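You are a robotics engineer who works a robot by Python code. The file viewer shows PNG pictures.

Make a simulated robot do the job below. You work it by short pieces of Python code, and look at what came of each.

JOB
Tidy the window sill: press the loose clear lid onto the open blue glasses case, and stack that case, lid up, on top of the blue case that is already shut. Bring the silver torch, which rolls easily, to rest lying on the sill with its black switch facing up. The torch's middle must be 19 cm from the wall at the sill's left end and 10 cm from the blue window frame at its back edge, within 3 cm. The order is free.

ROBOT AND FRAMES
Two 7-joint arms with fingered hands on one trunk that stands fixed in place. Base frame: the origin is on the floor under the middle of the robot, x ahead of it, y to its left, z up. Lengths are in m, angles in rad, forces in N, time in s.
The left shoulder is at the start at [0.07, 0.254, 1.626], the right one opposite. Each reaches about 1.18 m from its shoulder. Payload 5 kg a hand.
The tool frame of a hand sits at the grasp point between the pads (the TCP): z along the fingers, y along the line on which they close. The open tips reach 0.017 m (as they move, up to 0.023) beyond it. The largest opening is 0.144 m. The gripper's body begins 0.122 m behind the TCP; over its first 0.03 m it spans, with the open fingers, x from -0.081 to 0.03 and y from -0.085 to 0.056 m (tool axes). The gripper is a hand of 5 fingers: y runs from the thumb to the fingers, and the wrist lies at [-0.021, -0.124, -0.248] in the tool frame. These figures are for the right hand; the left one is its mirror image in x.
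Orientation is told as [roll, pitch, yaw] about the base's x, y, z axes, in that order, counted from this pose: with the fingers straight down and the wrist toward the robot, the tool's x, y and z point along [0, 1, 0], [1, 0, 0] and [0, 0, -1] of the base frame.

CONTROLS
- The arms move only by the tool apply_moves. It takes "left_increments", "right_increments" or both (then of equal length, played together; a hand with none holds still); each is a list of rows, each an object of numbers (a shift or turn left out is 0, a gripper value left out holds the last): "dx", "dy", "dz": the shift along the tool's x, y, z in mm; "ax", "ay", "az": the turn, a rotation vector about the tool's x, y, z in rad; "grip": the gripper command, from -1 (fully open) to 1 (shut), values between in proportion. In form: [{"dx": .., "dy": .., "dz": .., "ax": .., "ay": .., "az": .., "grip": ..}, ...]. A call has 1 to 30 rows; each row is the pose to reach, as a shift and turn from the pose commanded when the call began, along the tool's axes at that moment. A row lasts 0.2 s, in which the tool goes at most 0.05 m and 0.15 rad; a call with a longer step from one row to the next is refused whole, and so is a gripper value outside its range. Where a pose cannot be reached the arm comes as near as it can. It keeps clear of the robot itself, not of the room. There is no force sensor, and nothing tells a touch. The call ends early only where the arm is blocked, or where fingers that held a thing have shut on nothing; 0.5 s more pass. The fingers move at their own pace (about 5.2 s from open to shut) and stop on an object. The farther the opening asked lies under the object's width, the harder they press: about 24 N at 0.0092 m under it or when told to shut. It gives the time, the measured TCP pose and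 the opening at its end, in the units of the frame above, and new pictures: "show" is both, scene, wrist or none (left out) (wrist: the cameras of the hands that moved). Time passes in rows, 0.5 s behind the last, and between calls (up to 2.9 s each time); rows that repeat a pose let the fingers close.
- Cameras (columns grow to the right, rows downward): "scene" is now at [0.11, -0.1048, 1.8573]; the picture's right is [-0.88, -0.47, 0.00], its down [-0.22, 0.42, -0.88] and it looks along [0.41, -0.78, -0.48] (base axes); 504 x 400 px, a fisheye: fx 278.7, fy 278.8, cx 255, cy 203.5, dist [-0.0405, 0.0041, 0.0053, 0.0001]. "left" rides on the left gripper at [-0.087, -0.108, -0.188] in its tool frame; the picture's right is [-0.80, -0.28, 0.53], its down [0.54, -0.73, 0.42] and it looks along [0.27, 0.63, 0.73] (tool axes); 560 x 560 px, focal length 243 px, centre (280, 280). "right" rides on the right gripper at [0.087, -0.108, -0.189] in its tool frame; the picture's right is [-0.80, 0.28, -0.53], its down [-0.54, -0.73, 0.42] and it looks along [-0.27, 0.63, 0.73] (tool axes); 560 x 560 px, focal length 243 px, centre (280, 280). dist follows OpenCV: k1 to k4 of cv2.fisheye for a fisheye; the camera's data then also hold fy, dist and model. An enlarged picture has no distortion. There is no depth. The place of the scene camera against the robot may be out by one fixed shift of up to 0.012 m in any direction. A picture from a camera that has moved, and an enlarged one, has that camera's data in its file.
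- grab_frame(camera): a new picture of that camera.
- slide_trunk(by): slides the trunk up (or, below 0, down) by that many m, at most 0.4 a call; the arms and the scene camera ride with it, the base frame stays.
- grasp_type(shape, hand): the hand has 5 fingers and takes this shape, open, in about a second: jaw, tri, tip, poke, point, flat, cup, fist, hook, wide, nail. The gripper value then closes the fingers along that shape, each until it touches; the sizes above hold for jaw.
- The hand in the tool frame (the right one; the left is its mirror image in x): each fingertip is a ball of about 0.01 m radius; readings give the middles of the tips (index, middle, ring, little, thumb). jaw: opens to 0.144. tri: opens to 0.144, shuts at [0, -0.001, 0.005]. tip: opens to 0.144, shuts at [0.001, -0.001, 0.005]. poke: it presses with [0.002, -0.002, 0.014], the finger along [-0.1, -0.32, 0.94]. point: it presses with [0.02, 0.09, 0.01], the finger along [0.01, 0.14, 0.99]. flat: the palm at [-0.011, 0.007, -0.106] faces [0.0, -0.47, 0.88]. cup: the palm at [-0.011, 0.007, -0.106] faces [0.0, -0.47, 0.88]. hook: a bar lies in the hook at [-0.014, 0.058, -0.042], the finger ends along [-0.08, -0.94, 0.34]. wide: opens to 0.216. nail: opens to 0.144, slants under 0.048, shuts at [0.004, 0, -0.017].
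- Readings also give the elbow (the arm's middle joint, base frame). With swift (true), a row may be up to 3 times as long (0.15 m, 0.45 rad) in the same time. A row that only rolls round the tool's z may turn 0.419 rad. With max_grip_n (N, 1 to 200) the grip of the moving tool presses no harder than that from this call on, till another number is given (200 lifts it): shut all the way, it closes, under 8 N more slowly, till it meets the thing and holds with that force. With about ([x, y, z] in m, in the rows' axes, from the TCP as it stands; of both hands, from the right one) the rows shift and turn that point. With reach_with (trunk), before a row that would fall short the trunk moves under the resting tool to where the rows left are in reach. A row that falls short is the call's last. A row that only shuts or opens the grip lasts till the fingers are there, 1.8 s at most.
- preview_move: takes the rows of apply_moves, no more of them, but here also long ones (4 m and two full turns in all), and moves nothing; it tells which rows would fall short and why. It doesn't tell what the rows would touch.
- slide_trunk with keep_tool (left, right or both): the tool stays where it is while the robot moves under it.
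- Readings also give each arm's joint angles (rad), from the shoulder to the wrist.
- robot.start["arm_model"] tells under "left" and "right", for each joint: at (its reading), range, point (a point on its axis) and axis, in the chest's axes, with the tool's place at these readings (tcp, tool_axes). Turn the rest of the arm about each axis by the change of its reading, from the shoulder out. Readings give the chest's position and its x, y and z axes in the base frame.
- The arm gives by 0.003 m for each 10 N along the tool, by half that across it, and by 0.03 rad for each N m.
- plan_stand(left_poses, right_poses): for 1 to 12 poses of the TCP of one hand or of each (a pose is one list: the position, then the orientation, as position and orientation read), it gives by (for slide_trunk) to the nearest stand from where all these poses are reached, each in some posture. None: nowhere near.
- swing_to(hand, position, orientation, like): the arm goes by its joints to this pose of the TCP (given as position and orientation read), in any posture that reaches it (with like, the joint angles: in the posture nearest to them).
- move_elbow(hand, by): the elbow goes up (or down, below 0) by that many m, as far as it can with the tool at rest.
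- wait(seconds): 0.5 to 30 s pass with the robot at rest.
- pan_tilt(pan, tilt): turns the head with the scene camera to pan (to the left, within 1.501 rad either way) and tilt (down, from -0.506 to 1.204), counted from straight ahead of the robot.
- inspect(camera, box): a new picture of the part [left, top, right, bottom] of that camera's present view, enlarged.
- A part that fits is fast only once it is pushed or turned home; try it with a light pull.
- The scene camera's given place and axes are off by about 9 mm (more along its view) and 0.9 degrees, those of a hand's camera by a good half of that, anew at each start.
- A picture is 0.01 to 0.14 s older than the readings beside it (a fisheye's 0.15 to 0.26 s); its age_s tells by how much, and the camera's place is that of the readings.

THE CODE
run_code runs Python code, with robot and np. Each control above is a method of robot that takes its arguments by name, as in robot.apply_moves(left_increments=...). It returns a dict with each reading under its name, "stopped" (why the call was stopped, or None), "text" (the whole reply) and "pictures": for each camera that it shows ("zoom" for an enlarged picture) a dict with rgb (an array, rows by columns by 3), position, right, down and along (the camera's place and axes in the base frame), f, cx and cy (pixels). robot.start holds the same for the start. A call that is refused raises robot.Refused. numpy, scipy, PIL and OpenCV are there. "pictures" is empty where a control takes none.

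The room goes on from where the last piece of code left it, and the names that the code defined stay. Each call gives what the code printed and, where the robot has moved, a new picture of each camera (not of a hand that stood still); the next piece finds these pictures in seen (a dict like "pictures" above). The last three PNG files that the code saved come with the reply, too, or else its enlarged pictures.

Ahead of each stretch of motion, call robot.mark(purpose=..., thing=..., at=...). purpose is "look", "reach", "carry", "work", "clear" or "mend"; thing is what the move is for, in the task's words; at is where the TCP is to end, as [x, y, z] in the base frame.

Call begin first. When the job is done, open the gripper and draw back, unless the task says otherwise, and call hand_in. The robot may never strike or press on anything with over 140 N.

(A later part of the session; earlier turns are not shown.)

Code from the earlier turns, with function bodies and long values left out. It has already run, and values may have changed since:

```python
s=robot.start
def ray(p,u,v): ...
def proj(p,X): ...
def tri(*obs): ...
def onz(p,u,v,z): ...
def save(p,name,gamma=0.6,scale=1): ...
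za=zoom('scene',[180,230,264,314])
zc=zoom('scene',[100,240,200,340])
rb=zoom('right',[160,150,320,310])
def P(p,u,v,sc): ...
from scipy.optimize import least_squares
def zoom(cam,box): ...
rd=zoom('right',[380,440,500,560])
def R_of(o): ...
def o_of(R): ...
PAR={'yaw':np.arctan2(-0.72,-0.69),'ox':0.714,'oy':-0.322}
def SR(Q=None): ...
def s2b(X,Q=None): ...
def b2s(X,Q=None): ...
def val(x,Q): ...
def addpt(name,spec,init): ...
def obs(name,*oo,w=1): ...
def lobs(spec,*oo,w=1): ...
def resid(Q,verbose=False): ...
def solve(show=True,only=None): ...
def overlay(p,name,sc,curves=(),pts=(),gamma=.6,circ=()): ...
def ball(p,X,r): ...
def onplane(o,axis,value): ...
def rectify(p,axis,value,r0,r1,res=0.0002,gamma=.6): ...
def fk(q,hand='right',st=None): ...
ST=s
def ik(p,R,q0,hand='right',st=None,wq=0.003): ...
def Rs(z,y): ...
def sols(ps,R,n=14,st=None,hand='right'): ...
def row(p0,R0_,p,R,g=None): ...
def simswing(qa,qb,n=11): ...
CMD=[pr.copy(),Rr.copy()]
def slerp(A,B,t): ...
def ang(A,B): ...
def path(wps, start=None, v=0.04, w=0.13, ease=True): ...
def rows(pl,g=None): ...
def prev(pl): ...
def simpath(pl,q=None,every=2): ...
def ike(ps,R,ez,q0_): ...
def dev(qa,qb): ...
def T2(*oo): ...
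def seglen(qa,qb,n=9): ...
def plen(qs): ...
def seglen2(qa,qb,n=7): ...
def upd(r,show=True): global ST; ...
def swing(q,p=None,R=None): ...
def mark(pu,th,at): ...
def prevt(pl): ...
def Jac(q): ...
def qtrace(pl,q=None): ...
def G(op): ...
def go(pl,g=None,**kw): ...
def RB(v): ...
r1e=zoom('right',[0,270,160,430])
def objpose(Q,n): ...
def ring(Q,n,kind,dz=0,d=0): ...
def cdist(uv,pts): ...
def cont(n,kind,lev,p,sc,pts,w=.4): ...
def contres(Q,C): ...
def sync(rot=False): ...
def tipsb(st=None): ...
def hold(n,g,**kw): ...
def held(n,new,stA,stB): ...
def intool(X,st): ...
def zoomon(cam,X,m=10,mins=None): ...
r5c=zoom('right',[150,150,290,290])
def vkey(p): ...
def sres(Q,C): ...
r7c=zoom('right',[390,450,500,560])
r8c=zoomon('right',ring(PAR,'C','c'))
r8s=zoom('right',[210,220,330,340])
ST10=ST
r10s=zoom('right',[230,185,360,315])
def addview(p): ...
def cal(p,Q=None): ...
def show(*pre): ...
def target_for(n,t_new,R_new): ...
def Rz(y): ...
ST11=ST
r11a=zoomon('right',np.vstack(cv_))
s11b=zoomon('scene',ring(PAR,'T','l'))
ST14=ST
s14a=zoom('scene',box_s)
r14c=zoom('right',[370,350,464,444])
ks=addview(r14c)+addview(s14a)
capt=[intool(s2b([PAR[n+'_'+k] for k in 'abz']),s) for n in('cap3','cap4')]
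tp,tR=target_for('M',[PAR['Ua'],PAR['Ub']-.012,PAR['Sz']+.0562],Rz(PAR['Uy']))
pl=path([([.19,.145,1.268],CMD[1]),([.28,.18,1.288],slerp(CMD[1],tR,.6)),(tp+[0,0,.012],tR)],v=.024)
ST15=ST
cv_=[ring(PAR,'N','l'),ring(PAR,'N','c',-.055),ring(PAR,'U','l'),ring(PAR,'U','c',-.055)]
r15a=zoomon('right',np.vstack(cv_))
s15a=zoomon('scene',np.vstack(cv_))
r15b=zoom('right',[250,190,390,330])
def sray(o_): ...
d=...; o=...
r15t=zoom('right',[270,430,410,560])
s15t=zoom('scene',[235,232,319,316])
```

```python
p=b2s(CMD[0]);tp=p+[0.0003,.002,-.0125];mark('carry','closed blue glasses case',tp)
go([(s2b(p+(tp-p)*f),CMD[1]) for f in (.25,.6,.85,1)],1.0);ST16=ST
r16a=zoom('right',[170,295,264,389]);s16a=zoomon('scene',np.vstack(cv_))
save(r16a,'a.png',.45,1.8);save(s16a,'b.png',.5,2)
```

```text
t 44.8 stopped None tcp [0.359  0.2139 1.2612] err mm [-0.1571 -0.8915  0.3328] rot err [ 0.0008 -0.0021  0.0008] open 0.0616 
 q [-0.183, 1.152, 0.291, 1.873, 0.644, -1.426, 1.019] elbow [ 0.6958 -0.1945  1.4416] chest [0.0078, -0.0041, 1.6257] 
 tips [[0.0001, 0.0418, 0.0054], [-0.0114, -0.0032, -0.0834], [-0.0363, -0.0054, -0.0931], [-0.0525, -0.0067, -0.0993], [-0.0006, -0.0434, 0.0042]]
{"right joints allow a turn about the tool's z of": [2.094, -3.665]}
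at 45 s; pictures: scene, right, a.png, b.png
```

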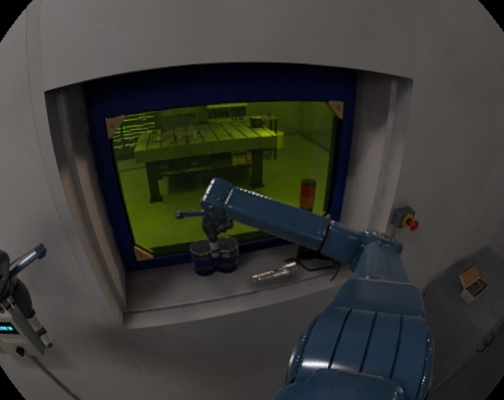

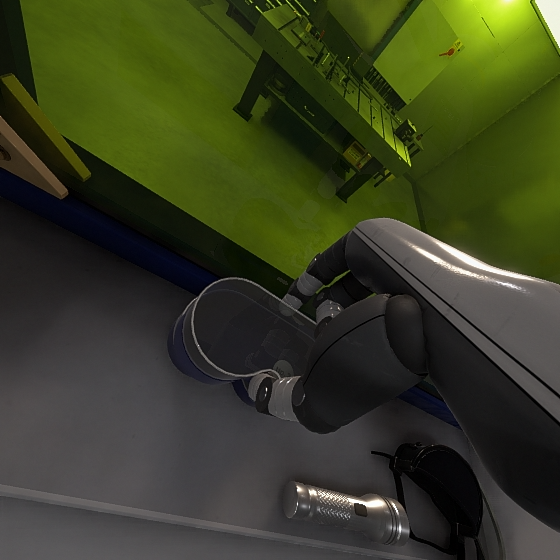

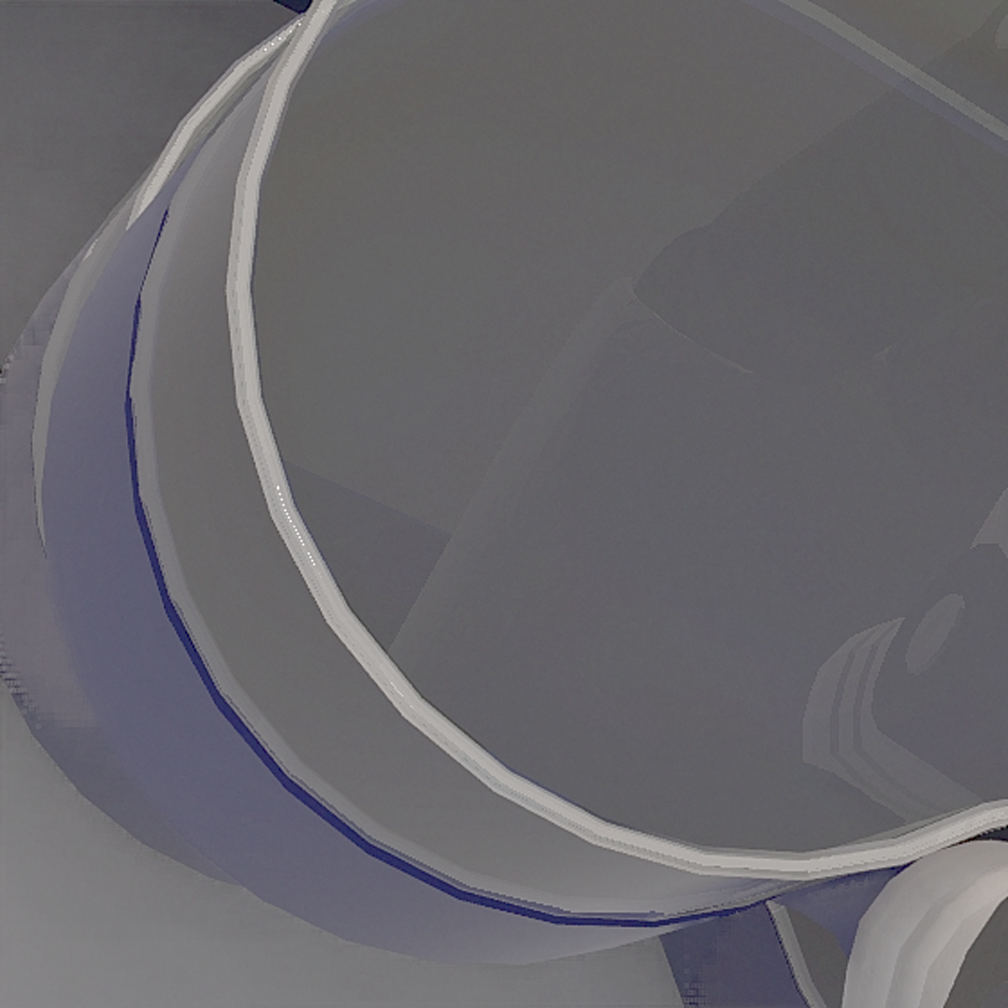

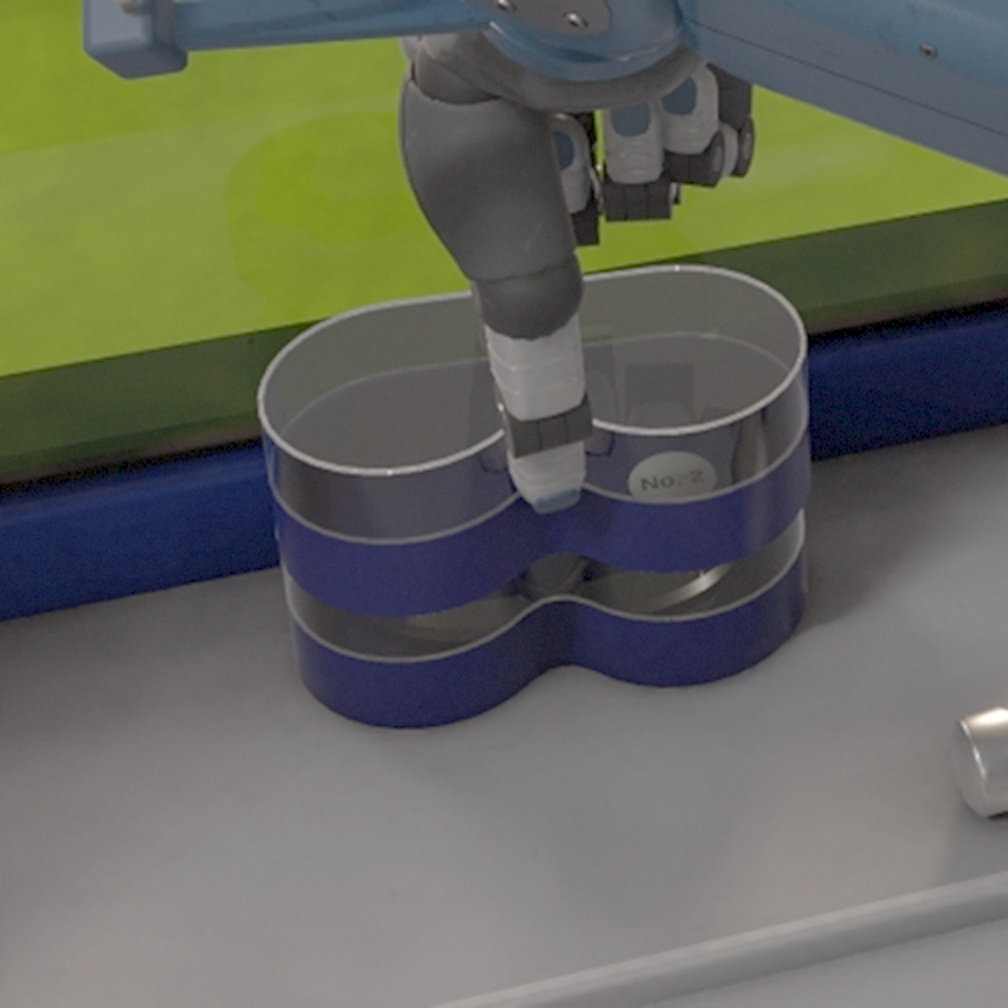

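```python
def fittorch(H,Hd,tail,rim,x0,fix=None):
    def f(x):
        if fix is not None: x=np.r_[x,fix]
        T=x[:3];u=np.array([np.cos(x[3])*np.cos(x[4]),np.sin(x[3])*np.cos(x[4]),np.sin(x[4])]);o=[]
        for L_,r in ((H,x[5]),(Hd,x[6])):
            for ob in L_:
                c,d=sray(ob);n=np.cross(d,u);o.append(abs((c-T)@n)/np.linalg.norm(n)-r)
        for ob in tail:
            c,d=sray(ob);o+=list(.5*np.cross(T-c,d))
        for ob in rim:
            c,d=sray(ob);E=T+u*x[7];X=c+d*((E-c)@u)/(d@u);o.append((np.linalg.norm(X-E)-x[6])*abs(d@u))
        return o
    r=least_squares(f,x0);print(r.x,'rms mm',np.sqrt(np.mean(r.fun**2))*1000);return r.x
PP=lambda p,sc,l:[P(p,u,v,sc) for u,v in l]
TO=fittorch(PP(r15t,1.8,[(260,444),(590,523),(260,694),(590,760)])+PP(s15t,2,[(300,475),(430,437),(330,567),(530,510)])+PP(r7c,1.8,[(270,339),(560,465),(270,598),(570,722)])+PP(r1e,1.8,[(830,588),(940,632)]),
 PP(r15t,1.8,[(745,513),(830,537),(765,853),(860,867)])+PP(s15t,2,[(590,370),(660,349),(620,507),(690,488)])+PP(r7c,1.8,[(740,496),(820,528),(790,866),(880,895)]),
 [P(r15t,114,540,1.8),P(s15t,220,545,2),P(r7c,150,420,1.8)],[P(r15t,955,760,1.8),P(s15t,721,450,2),P(r7c,992,790,1.8)],[.47,.1,1.17,0,.05,.016,.023,.165])
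sw=T2(P(r15t,612,610,1.8),P(s15t,474,422,2),P(r7c,640,559,1.8));print('switch',sw)
def tax(x): return np.array([np.cos(x[3])*np.cos(x[4]),np.sin(x[3])*np.cos(x[4]),np.sin(x[4])])
u=tax(TO);d=sw[0]-TO[:3];print('along',d@u,'radial',d-u*(d@u),'middle',TO[:3]+u*TO[7]/2)
print('strap',T2(P(r15t,695,207,1.8),P(s15t,564,320,2),P(r7c,555,128,1.8)))
print('left wall',[onplane(o,2,PAR['zs']) for o in PP(rb,1.8,[(330,253),(500,263),(660,273)])+PP(zc,2,[(350,590),(362,460),(373,330)])+[P(r5c,3,475,1.8),P(r5c,50,426,1.8)]])
```

```text
[0.4672 0.1006 1.169  0.0202 0.0535 0.0149 0.0219 0.1602] rms mm 0.2869418187259892
switch (array([0.5523, 0.1076, 1.1906]), [0.0004, 0.0002, 0.0004])
along 0.08625048596520817 radial [-0.001   0.0053  0.017 ] middle [0.5472 0.1022 1.1733]
strap (array([0.6119, 0.1746, 1.1576]), [0.0012, 0.0035, 0.0023])
left wall [array([0.0138, 0.0912, 1.1553]), array([0.0077, 0.1682, 1.1553]), array([0.0013, 0.254 , 1.1553]), array([0.0145, 0.0936, 1.1553]), array([0.0093, 0.1657, 1.1553]), array([0.003 , 0.249 , 1.1553]), array([0.0024, 0.2469, 1.1553]), array([0.0017, 0.2595, 1.1553])]
at 45 s; pictures: none, as the robot has not moved
```

```python
p=b2s(CMD[0]);Rc=CMD[1].copy()
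Rt=RB([0,0,TO[3]])@RB([0,-TO[4],0])@RB([-.14,0,0])@Rs([0,0,-1],[0,1,0]);Rts=SR()[0].T@Rt
gc=TO[:3]+u*.066;gt=gc+Rts@np.array([0,.0008,-.0048-.0015]);print(gt)
mark('clear','closed blue glasses case',[.42,.16,1.315])
hold(1,G(.074))
pl=path([(p+[0,-.001,.032],RB([.03,0,0])@Rc),([.375,.195,1.312],Rc),([.42,.16,1.315],slerp(Rc,Rt,.3))],v=.02);print(prevt(pl))
go(pl,G(.074));ST17=ST
s17a=zoom('scene',[175,215,259,299]);r17a=zoomon('right',np.vstack(cv_));save(s17a,'a.png',.5,2);save(r17a,'b.png',.45,1.8)
```

```text
[0.5327 0.1035 1.1787]
t 46.3 stopped None tcp [0.3587 0.2138 1.2613] err mm [-0.5106 -0.9624  0.4328] rot err [-0.0012 -0.0019  0.0008] open 0.0743 
 q [-0.185, 1.15, 0.29, 1.873, 0.642, -1.424, 1.019] elbow [ 0.6996 -0.1927  1.4407] chest [0.008, -0.0042, 1.6256] 
 tips [[0.0003, 0.0477, 0.0051], [-0.0123, -0.0045, -0.0675], [-0.0361, -0.0103, -0.0804], [-0.0523, -0.0111, -0.09], [0.0001, -0.0492, 0.0042]]
{"right joints allow a turn about the tool's z of": [2.094, -3.665]}
every row is in reach
t 48.3 stopped None tcp [0.4199 0.1615 1.3139] err mm [-0.1406  1.4554 -1.1   ] rot err [ 0.0036  0.0034 -0.0019] open 0.074 
 q [-0.387, 1.059, 0.665, 2.014, 0.721, -1.58, 0.85] elbow [ 0.7285 -0.2412  1.4145] chest [0.0077, -0.0064, 1.6249] 
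 tips [[0.0003, 0.0477, 0.0051], [-0.0124, -0.0056, -0.0672], [-0.0359, -0.0105, -0.0789], [-0.0522, -0.012, -0.0879], [0.0, -0.0479, 0.0041]]
{"right joints allow a turn about the tool's z of": [1.047, -2.793]}
at 48 s; pictures: scene, right, a.png, b.png
```

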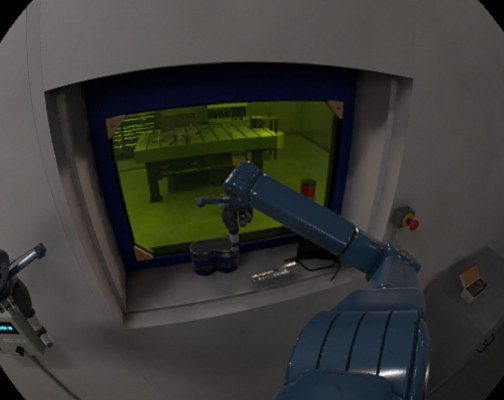

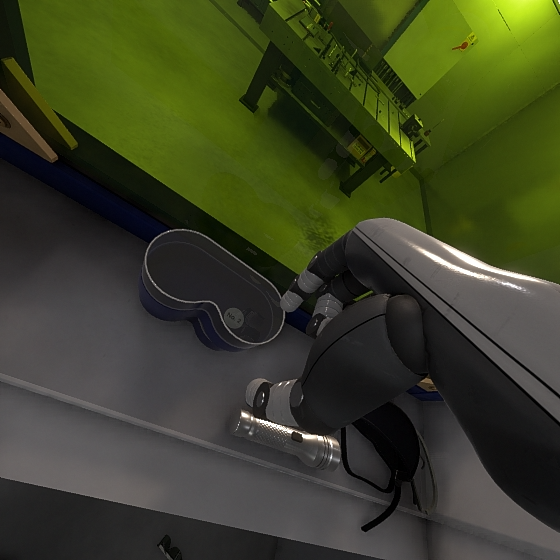

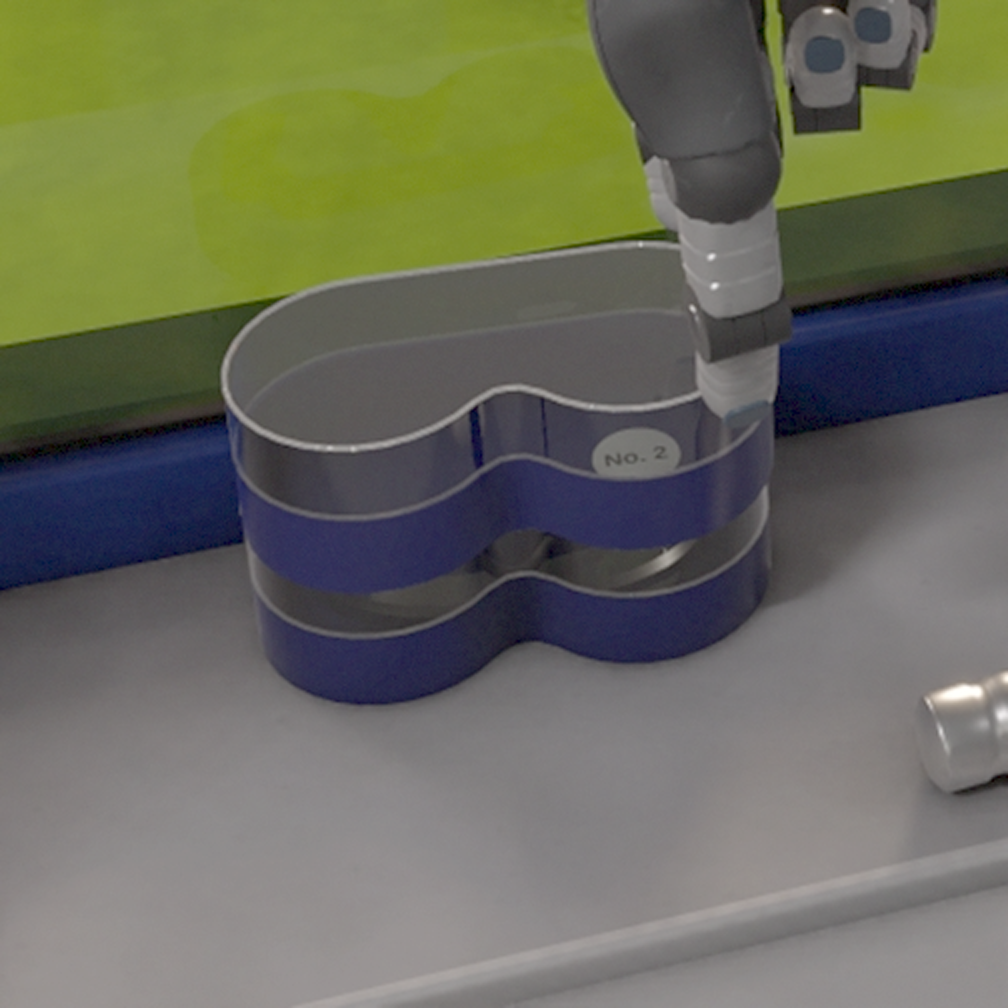

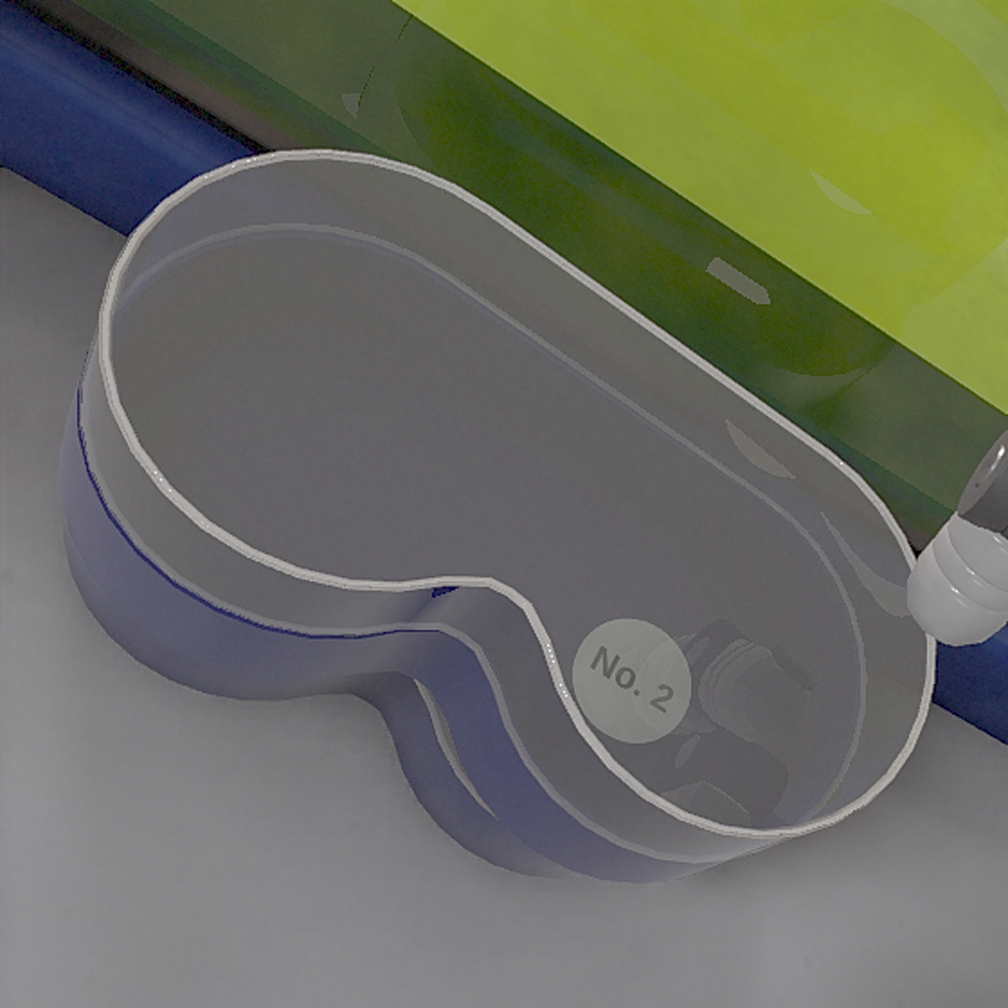

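```python
r17t=zoom('right',[228,385,348,505])
mark('reach','silver torch',gt)
upd(robot.grasp_type(shape='tri',hand='right'),False)
pre=gt+[0,.002,.03]
pl=path([([.50,.115,1.29],slerp(Rc,Rt,.8)),(pre,Rt)],v=.014);print(len(pl),prevt(pl))
go(pl,G(.044));ST18=ST
def torchcurves(x):
    u=tax(x);e=np.cross([0,0,1],u);e/=np.linalg.norm(e);g=np.cross(u,e);t=np.linspace(0,6.28,50)[:,None]
    return [s2b(x[:3]+u*l+r*(np.cos(t)*e+np.sin(t)*g)) for l,r in ((0,x[5]),(.066,x[5]),(.13,x[6]),(x[7],x[6]))]
tc=torchcurves(TO);r18a=zoomon('right',np.vstack(tc));s18a=zoomon('scene',np.vstack(tc))
print(b2s(tipsb()))
overlay(r18a,'a.png',1.8,tc,pts=[s2b(sw[0])]);overlay(s18a,'b.png',2,tc,pts=[s2b(sw[0])]);overlay(r17t,'c.png',1.8,tc,pts=[s2b(sw[0])])
```

```text
15 every row is in reach
t 52.9 stopped None tcp [0.5328 0.1061 1.2086] err mm [ 0.0735  0.5949 -0.0804] rot err [-0.0012  0.003  -0.0012] open 0.0441 
 q [-0.593, 0.815, 0.848, 1.981, 0.723, -1.468, 0.531] elbow [ 0.7497 -0.351   1.3621] chest [0.0073, -0.0063, 1.6253] 
 tips [[0.012, 0.0315, 0.0055], [-0.0119, 0.0322, 0.0052], [-0.0352, -0.0094, -0.0783], [-0.0508, -0.0104, -0.0877], [0.0007, -0.0332, 0.0041]]
{"right joints allow a turn about the tool's z of": [1.745, -3.491]}
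[[0.5207 0.1363 1.1981]
 [0.5446 0.1375 1.1995]
 [0.5639 0.1084 1.2891]
 [0.579  0.1091 1.2993]
 [0.5327 0.0727 1.2092]]
at 53 s; pictures: scene, right, a.png, b.png, c.png
```

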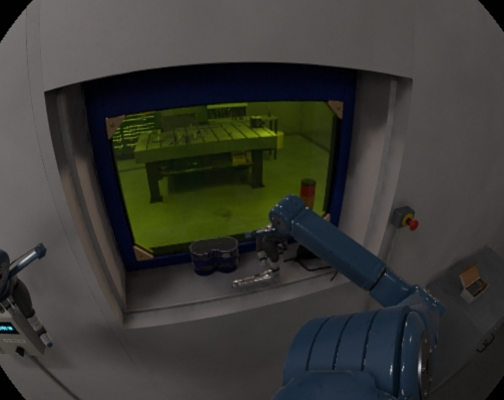

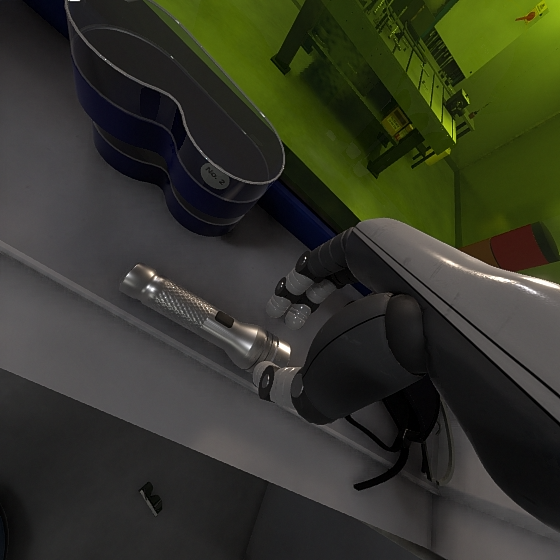

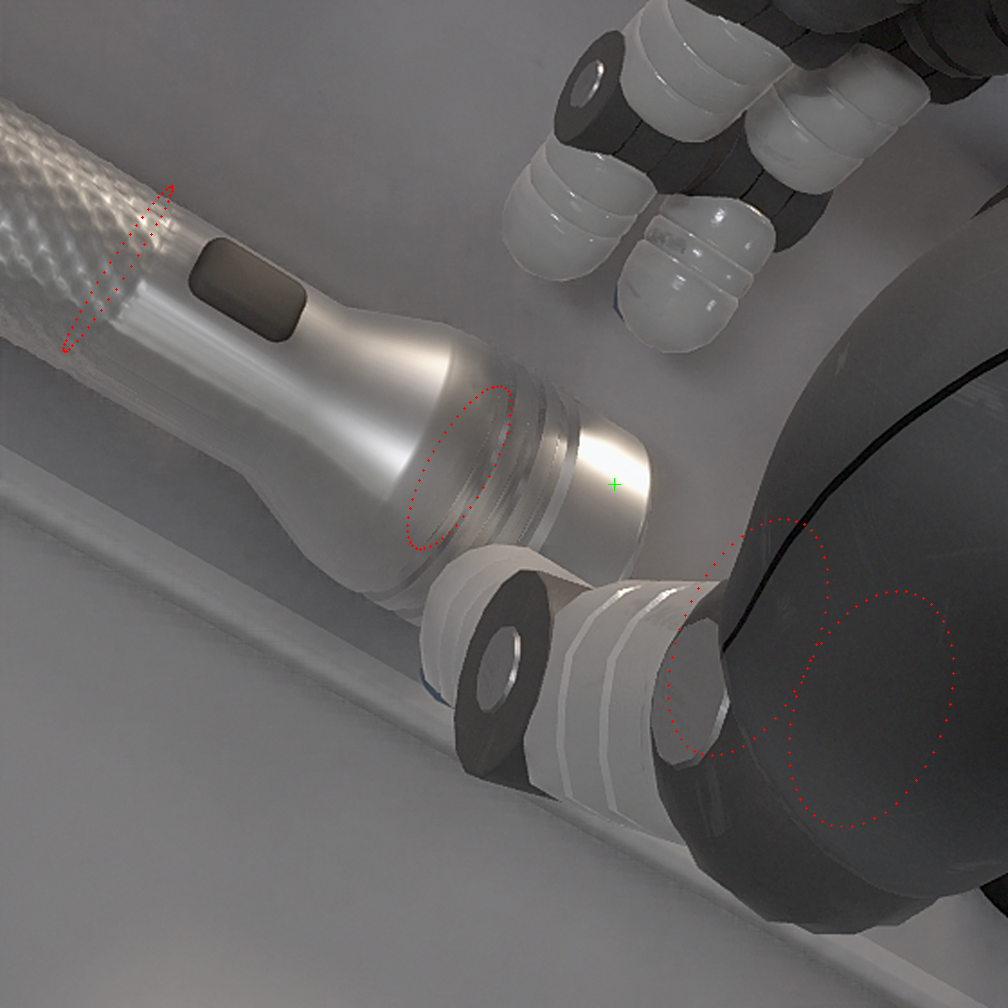

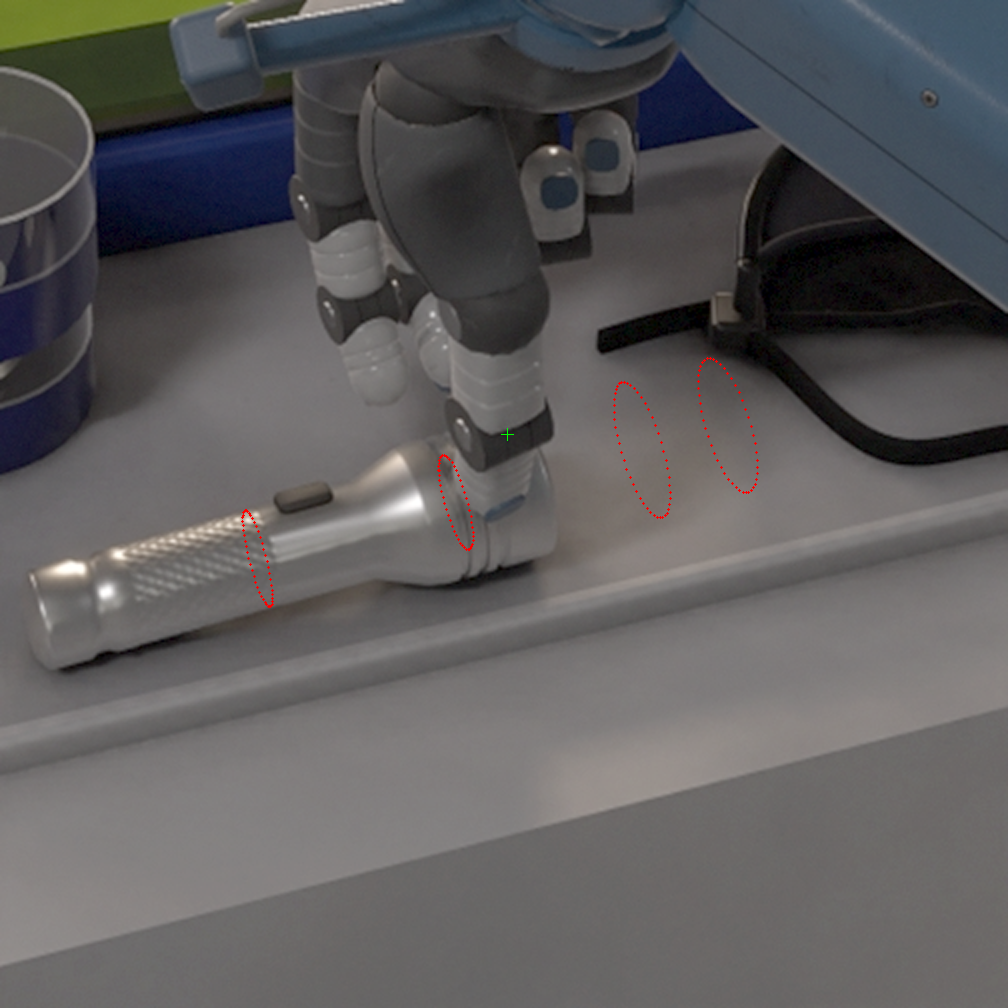

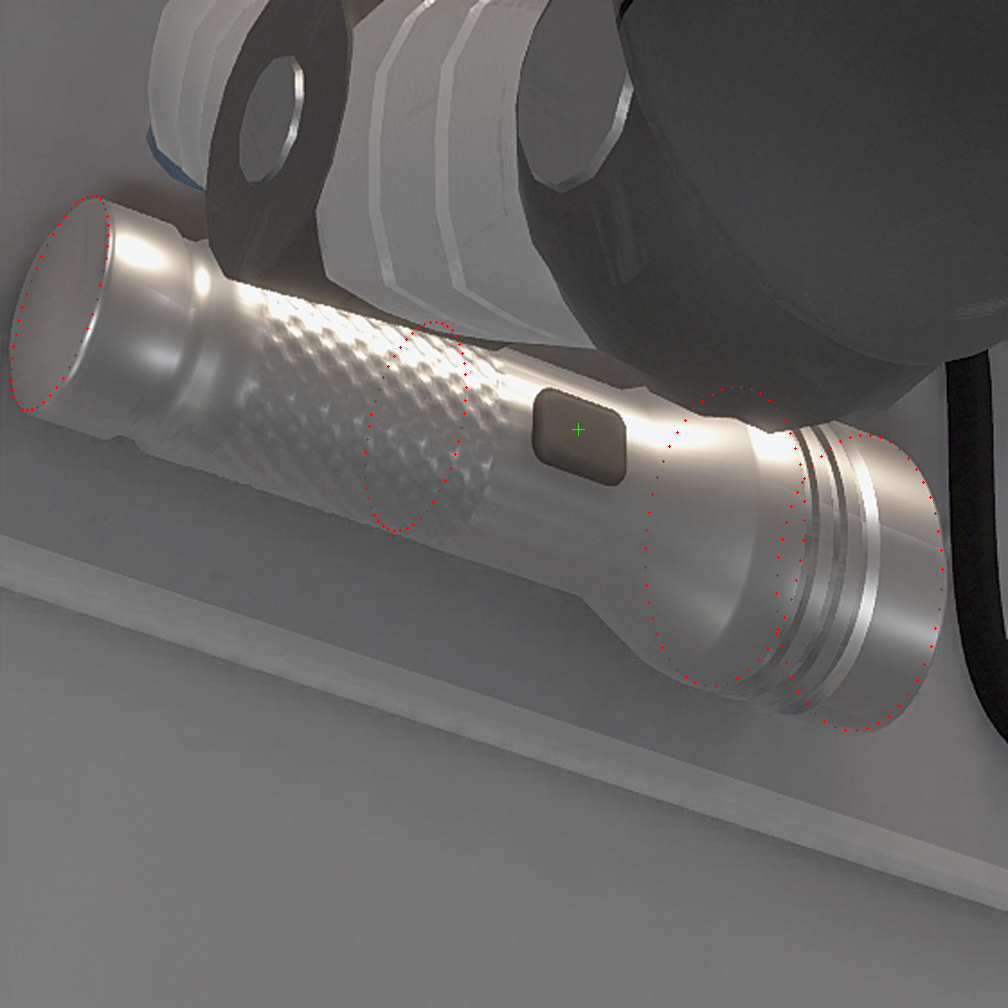

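```python
r18b=zoom('right',[110,235,300,425]);s18b=zoom('scene',[215,235,299,319]);s18c=zoom('scene',[170,180,370,380])
save(r18b,'a.png',.6,1.8);save(s18b,'b.png',.6,2)
PAR.update(Va=.359,Vb=.209,Vz=1.268,Vy=-.07)
ks=addview(r17a)+addview(s17a)
cont('V','l',0,r17a,1.8,[(310,149),(190,183),(110,285),(105,400),(190,520),(330,587),(470,588),(545,660),(630,785),(770,838),(890,782),(936,670),(850,465),(650,322),(460,187)],.3)
cont('V','l',0,s17a,2,[(221,380),(280,303),(400,270),(640,241),(260,434),(350,452),(440,428),(512,390),(620,412)],.3)
solve(show=False,only=ks+['Va','Vb','Vz','Vy']);show('V','U')
overlay(s18c,'c.png',2,[ring(PAR,'V','l'),ring(PAR,'U','c',-.055)])
```

```text
frontcorner scene [-0.5651  1.9331]
seam scene [ 2.4845 -0.7498]
seam right [-1.6424 -0.5107]
seam2 scene [-1.6056  0.9408]
frontcorner2 scene [-0.7099  1.5294]
(None, 'bg', 'zg') right 228.66666666666666 0.8888888888888888 1.6619635072923047
(None, 'bg', 'zg') right 491.44444444444446 212.55555555555554 -2.0011010444389115
fix right [-0.5462 -0.131 ]
fix right [-0.1888  0.1723]
fix right [-0.6654  0.13  ]
fix right [ 0.5847 -0.2668]
fix scene [-0.3215 -0.0323]
fix scene [ 0.2053 -0.3279]
fix scene [-0.3112  0.2211]
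fix scene [ 0.4752 -0.4852]
fix scene [-0.1751 -0.3706]
cost 87.08193620259324 668
{'Ua': 0.3585, 'Ub': 0.2191, 'Uz': 1.2115, 'Uy': -0.0721, 'Va': 0.3587, 'Vb': 0.206, 'Vz': 1.2701, 'Vy': -0.0689}
at 53 s; pictures: a.png, b.png, c.png
```

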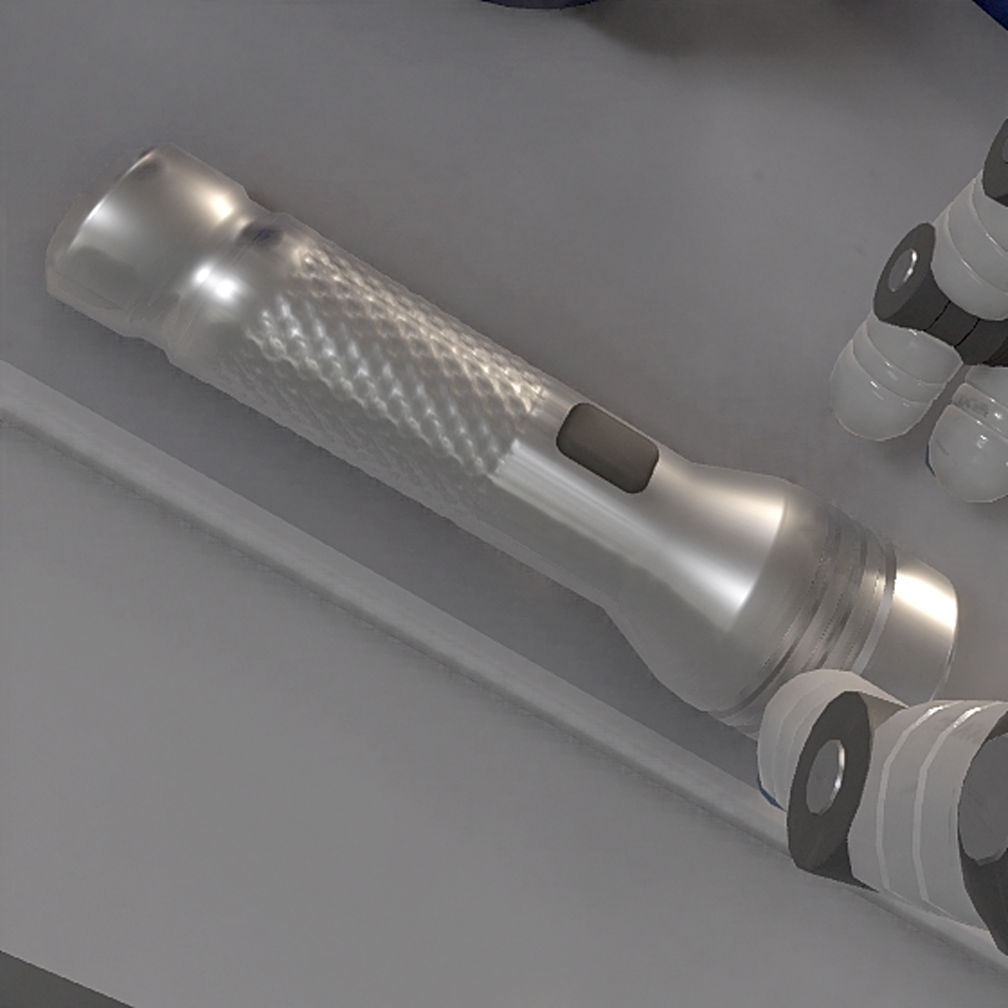

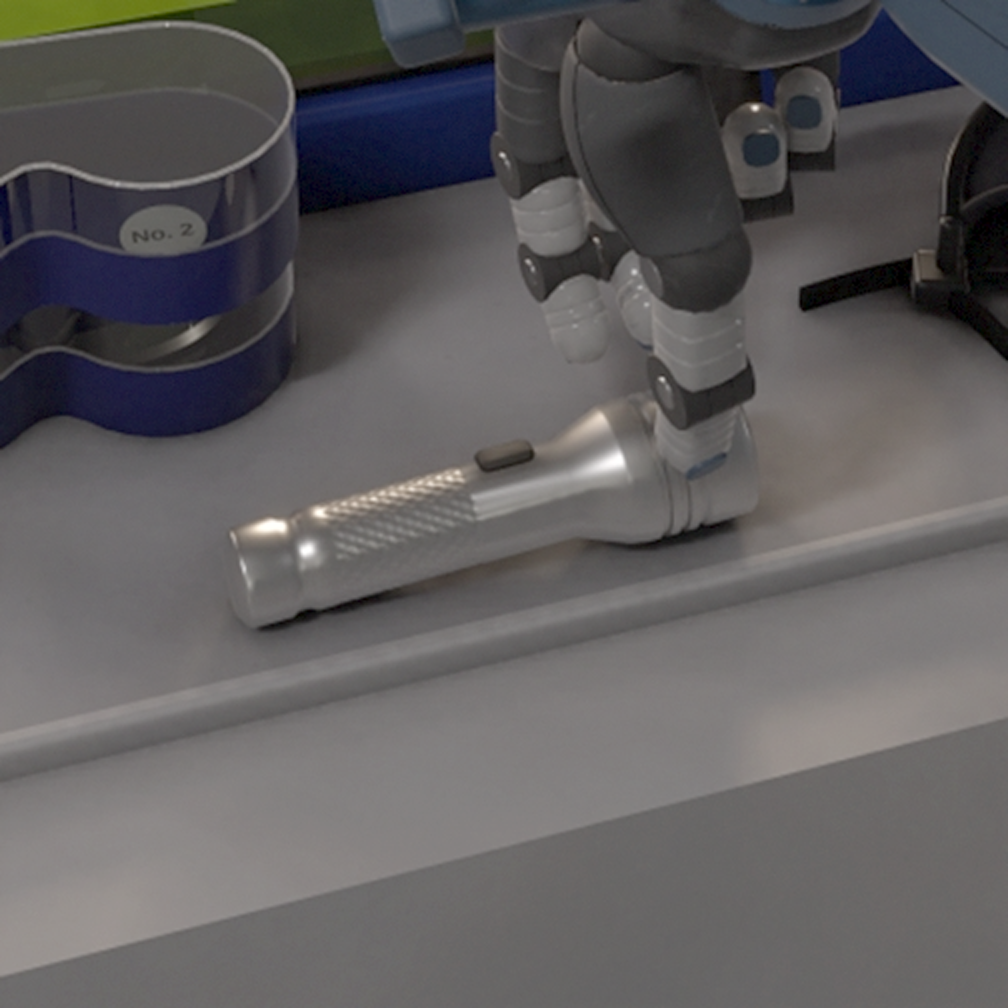

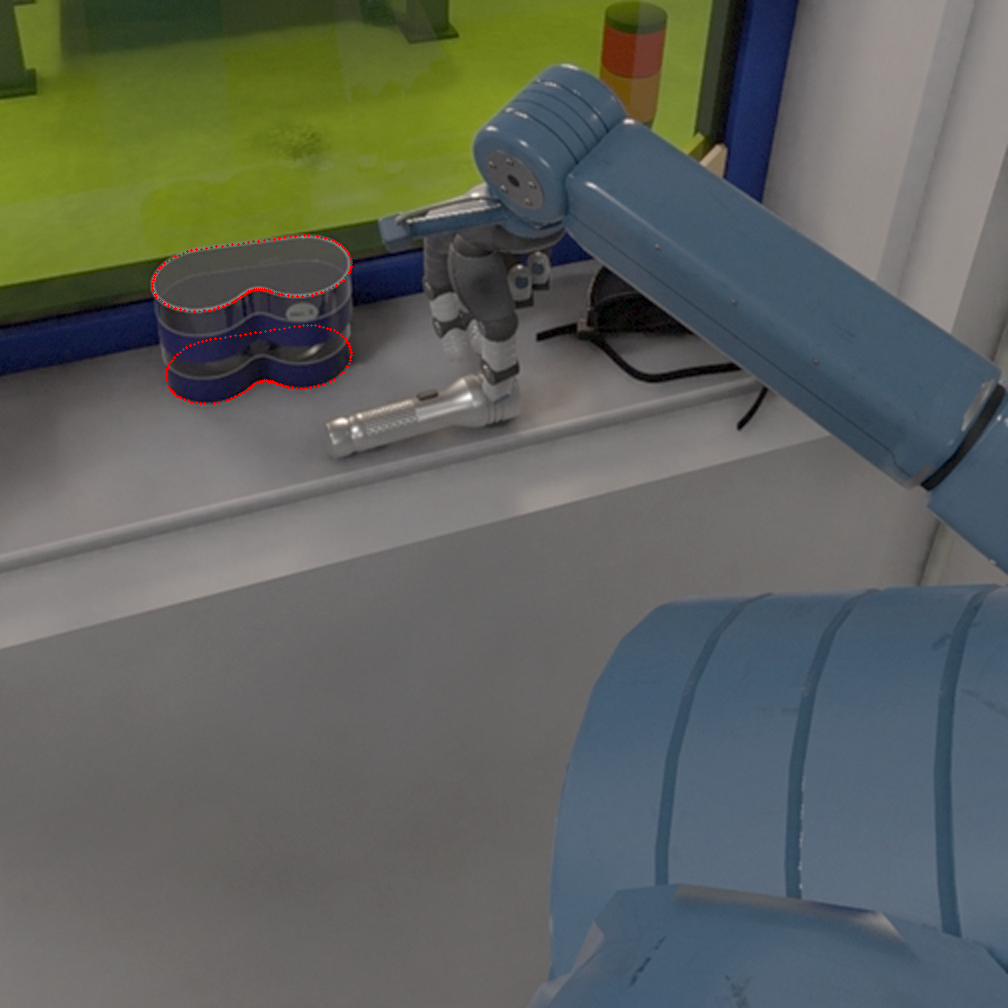

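```python
DIM=TO[5:].copy()
x=fittorch(PP(r18b,1.8,[(310,226),(560,382),(200,378),(580,592)])+PP(s18b,2,[(330,503),(460,466),(350,602),(560,543)]),
 PP(r18b,1.8,[(825,498),(920,559),(720,718)])+PP(s18b,2,[(625,398),(660,540),(735,518)]),
 [P(s18b,238,581,2)],[P(r18b,959,620,1.8),P(s18b,760,485,2)],[.397,.1,1.17,0,.05],DIM)
TO2=np.r_[x,DIM];u=tax(TO2)
sw2=T2(P(r18b,607,447,1.8),P(s18b,504,452,2));d=sw2[0]-TO2[:3];rad=d-u*(d@u);print(sw2,'along',d@u,'radial',rad,np.degrees(np.arctan2(rad[1],rad[2])))
def handpose(x,tilt,l=.07,up=.003):
    R=RB([0,0,x[3]])@RB([0,-.0535,0])@RB([tilt,0,0])@Rs([0,0,-1],[0,1,0])
    return x[:3]+tax(x)*l+SR()[0].T@R@np.array([0,.0008,-.0048-up]),R
KN=np.array([[.024,.066,-.05],[.022,.056,-.016],[.0,.078,-.04],[-.024,.078,-.04],[.03,.055,-.09],[-.075,.03,-.06],[-.082,.03,-.09],[-.075,-.01,-.07],[-.05,.05,-.06]])
def stackclear(X):
    o=b2s(np.vstack([ring(PAR,'V','l'),ring(PAR,'U','l')]))[:,:2]
    return np.array([np.hypot(np.linalg.norm(o-x[:2],axis=1).min(),max(0,x[2]-1.27)) for x in np.atleast_2d(X)])
for tilt in (-.14,-.05,0):
    g,R=handpose(TO2,tilt);print(tilt,g,stackclear(b2s(s2b(g)+KN@R.T)))
overlay(r18b,'a.png',1.8,torchcurves(TO2),pts=[s2b(sw2[0])])
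```

```text
[0.3974 0.097  1.1671 0.0125 0.0538] rms mm 0.2668488424321211
(array([0.482 , 0.1015, 1.1906]), [0.0003, 0.0003]) along 0.08578868001240686 radial [-0.0011  0.0035  0.0189] 10.364363597339446
-0.14 [0.4669 0.0997 1.1784] [0.008  0.0207 0.0248 0.0478 0.006  0.1098 0.113  0.1292 0.079 ]
-0.05 [0.4669 0.099  1.1786] [0.0107 0.0217 0.0256 0.0483 0.0124 0.1122 0.1164 0.1336 0.0811]
0 [0.4669 0.0986 1.1786] [0.0127 0.0225 0.0263 0.0487 0.0162 0.1138 0.1185 0.1361 0.0824]
at 53 s; pictures: a.png
```

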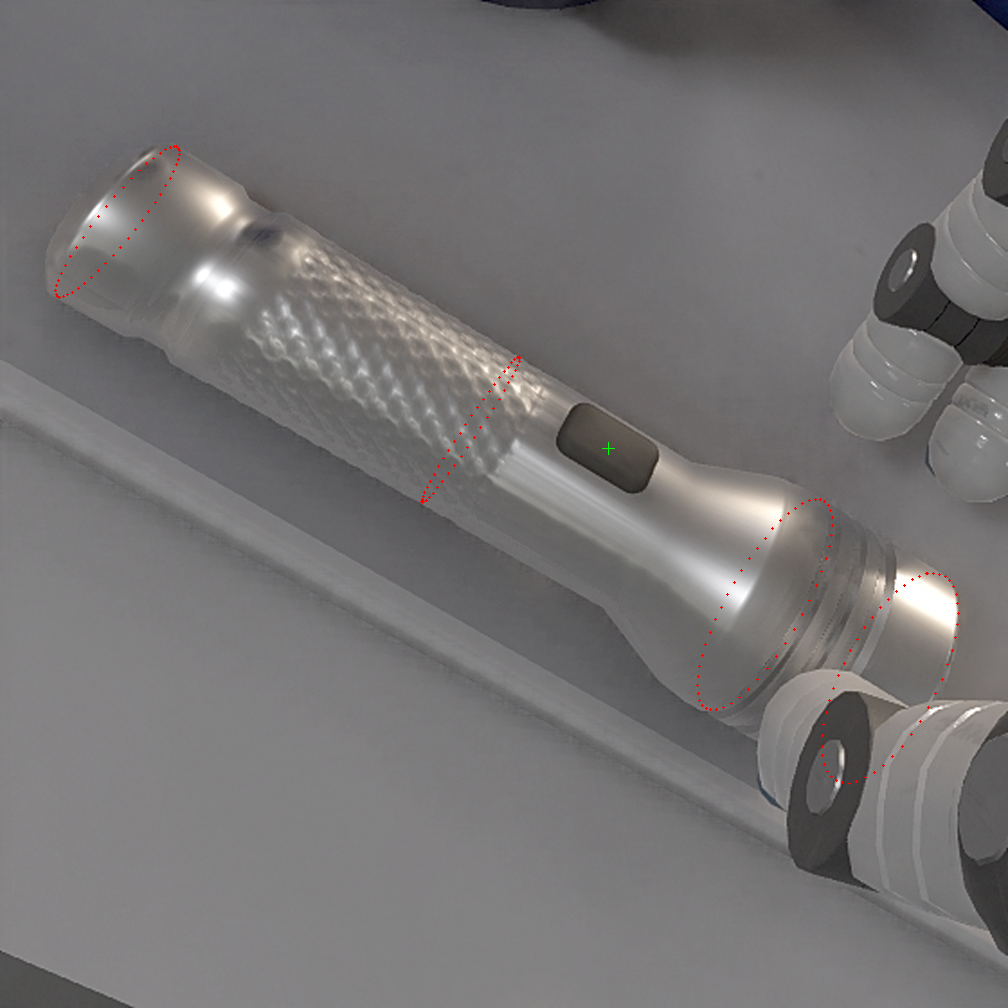

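```python
TO2[1]=.0963;TO2[2]=1.169
gt,Rt=handpose(TO2,0,up=.0022);print(gt);mark('reach','silver torch',gt)
pl=path([(gt+[.008,.001,.026],Rt),(gt,Rt)],v=.016,w=.05);print(len(pl),prevt(pl))
go(pl,G(.042));ST19=ST
tc=torchcurves(TO2);r19a=zoomon('right',np.vstack(tc));s19a=zoomon('scene',np.vstack(tc))
print(b2s(tipsb()))
overlay(r19a,'a.png',1.8,tc,pts=[s2b(sw2[0])]);overlay(s19a,'b.png',2,tc+[ring(PAR,'V','l')],pts=[s2b(sw2[0])])
```

```text
[0.4669 0.098  1.1798]
8 every row is in reach
t 54.8 stopped None tcp [0.4652 0.0983 1.1804] err mm [-1.6992  0.3628  0.6476] rot err [ 0.002   0.0015 -0.0046] open 0.0436 
 q [-0.557, 0.757, 0.679, 2.094, 0.496, -1.372, 0.689] elbow [ 0.7381 -0.3653  1.3344] chest [0.0057, -0.0056, 1.626] 
 tips [[0.0114, 0.031, 0.0053], [-0.0126, 0.0303, 0.0043], [-0.036, -0.0093, -0.0778], [-0.0521, -0.0107, -0.0872], [0.0002, -0.0311, 0.0044]]
{"right joints allow a turn about the tool's z of": [0.873, -3.84]}
[[0.4539 0.1293 1.1746]
 [0.4778 0.1287 1.1768]
 [0.4972 0.0891 1.2599]
 [0.5128 0.0878 1.2702]
 [0.4655 0.0672 1.1759]]
at 55 s; pictures: scene, right, a.png, b.png
```

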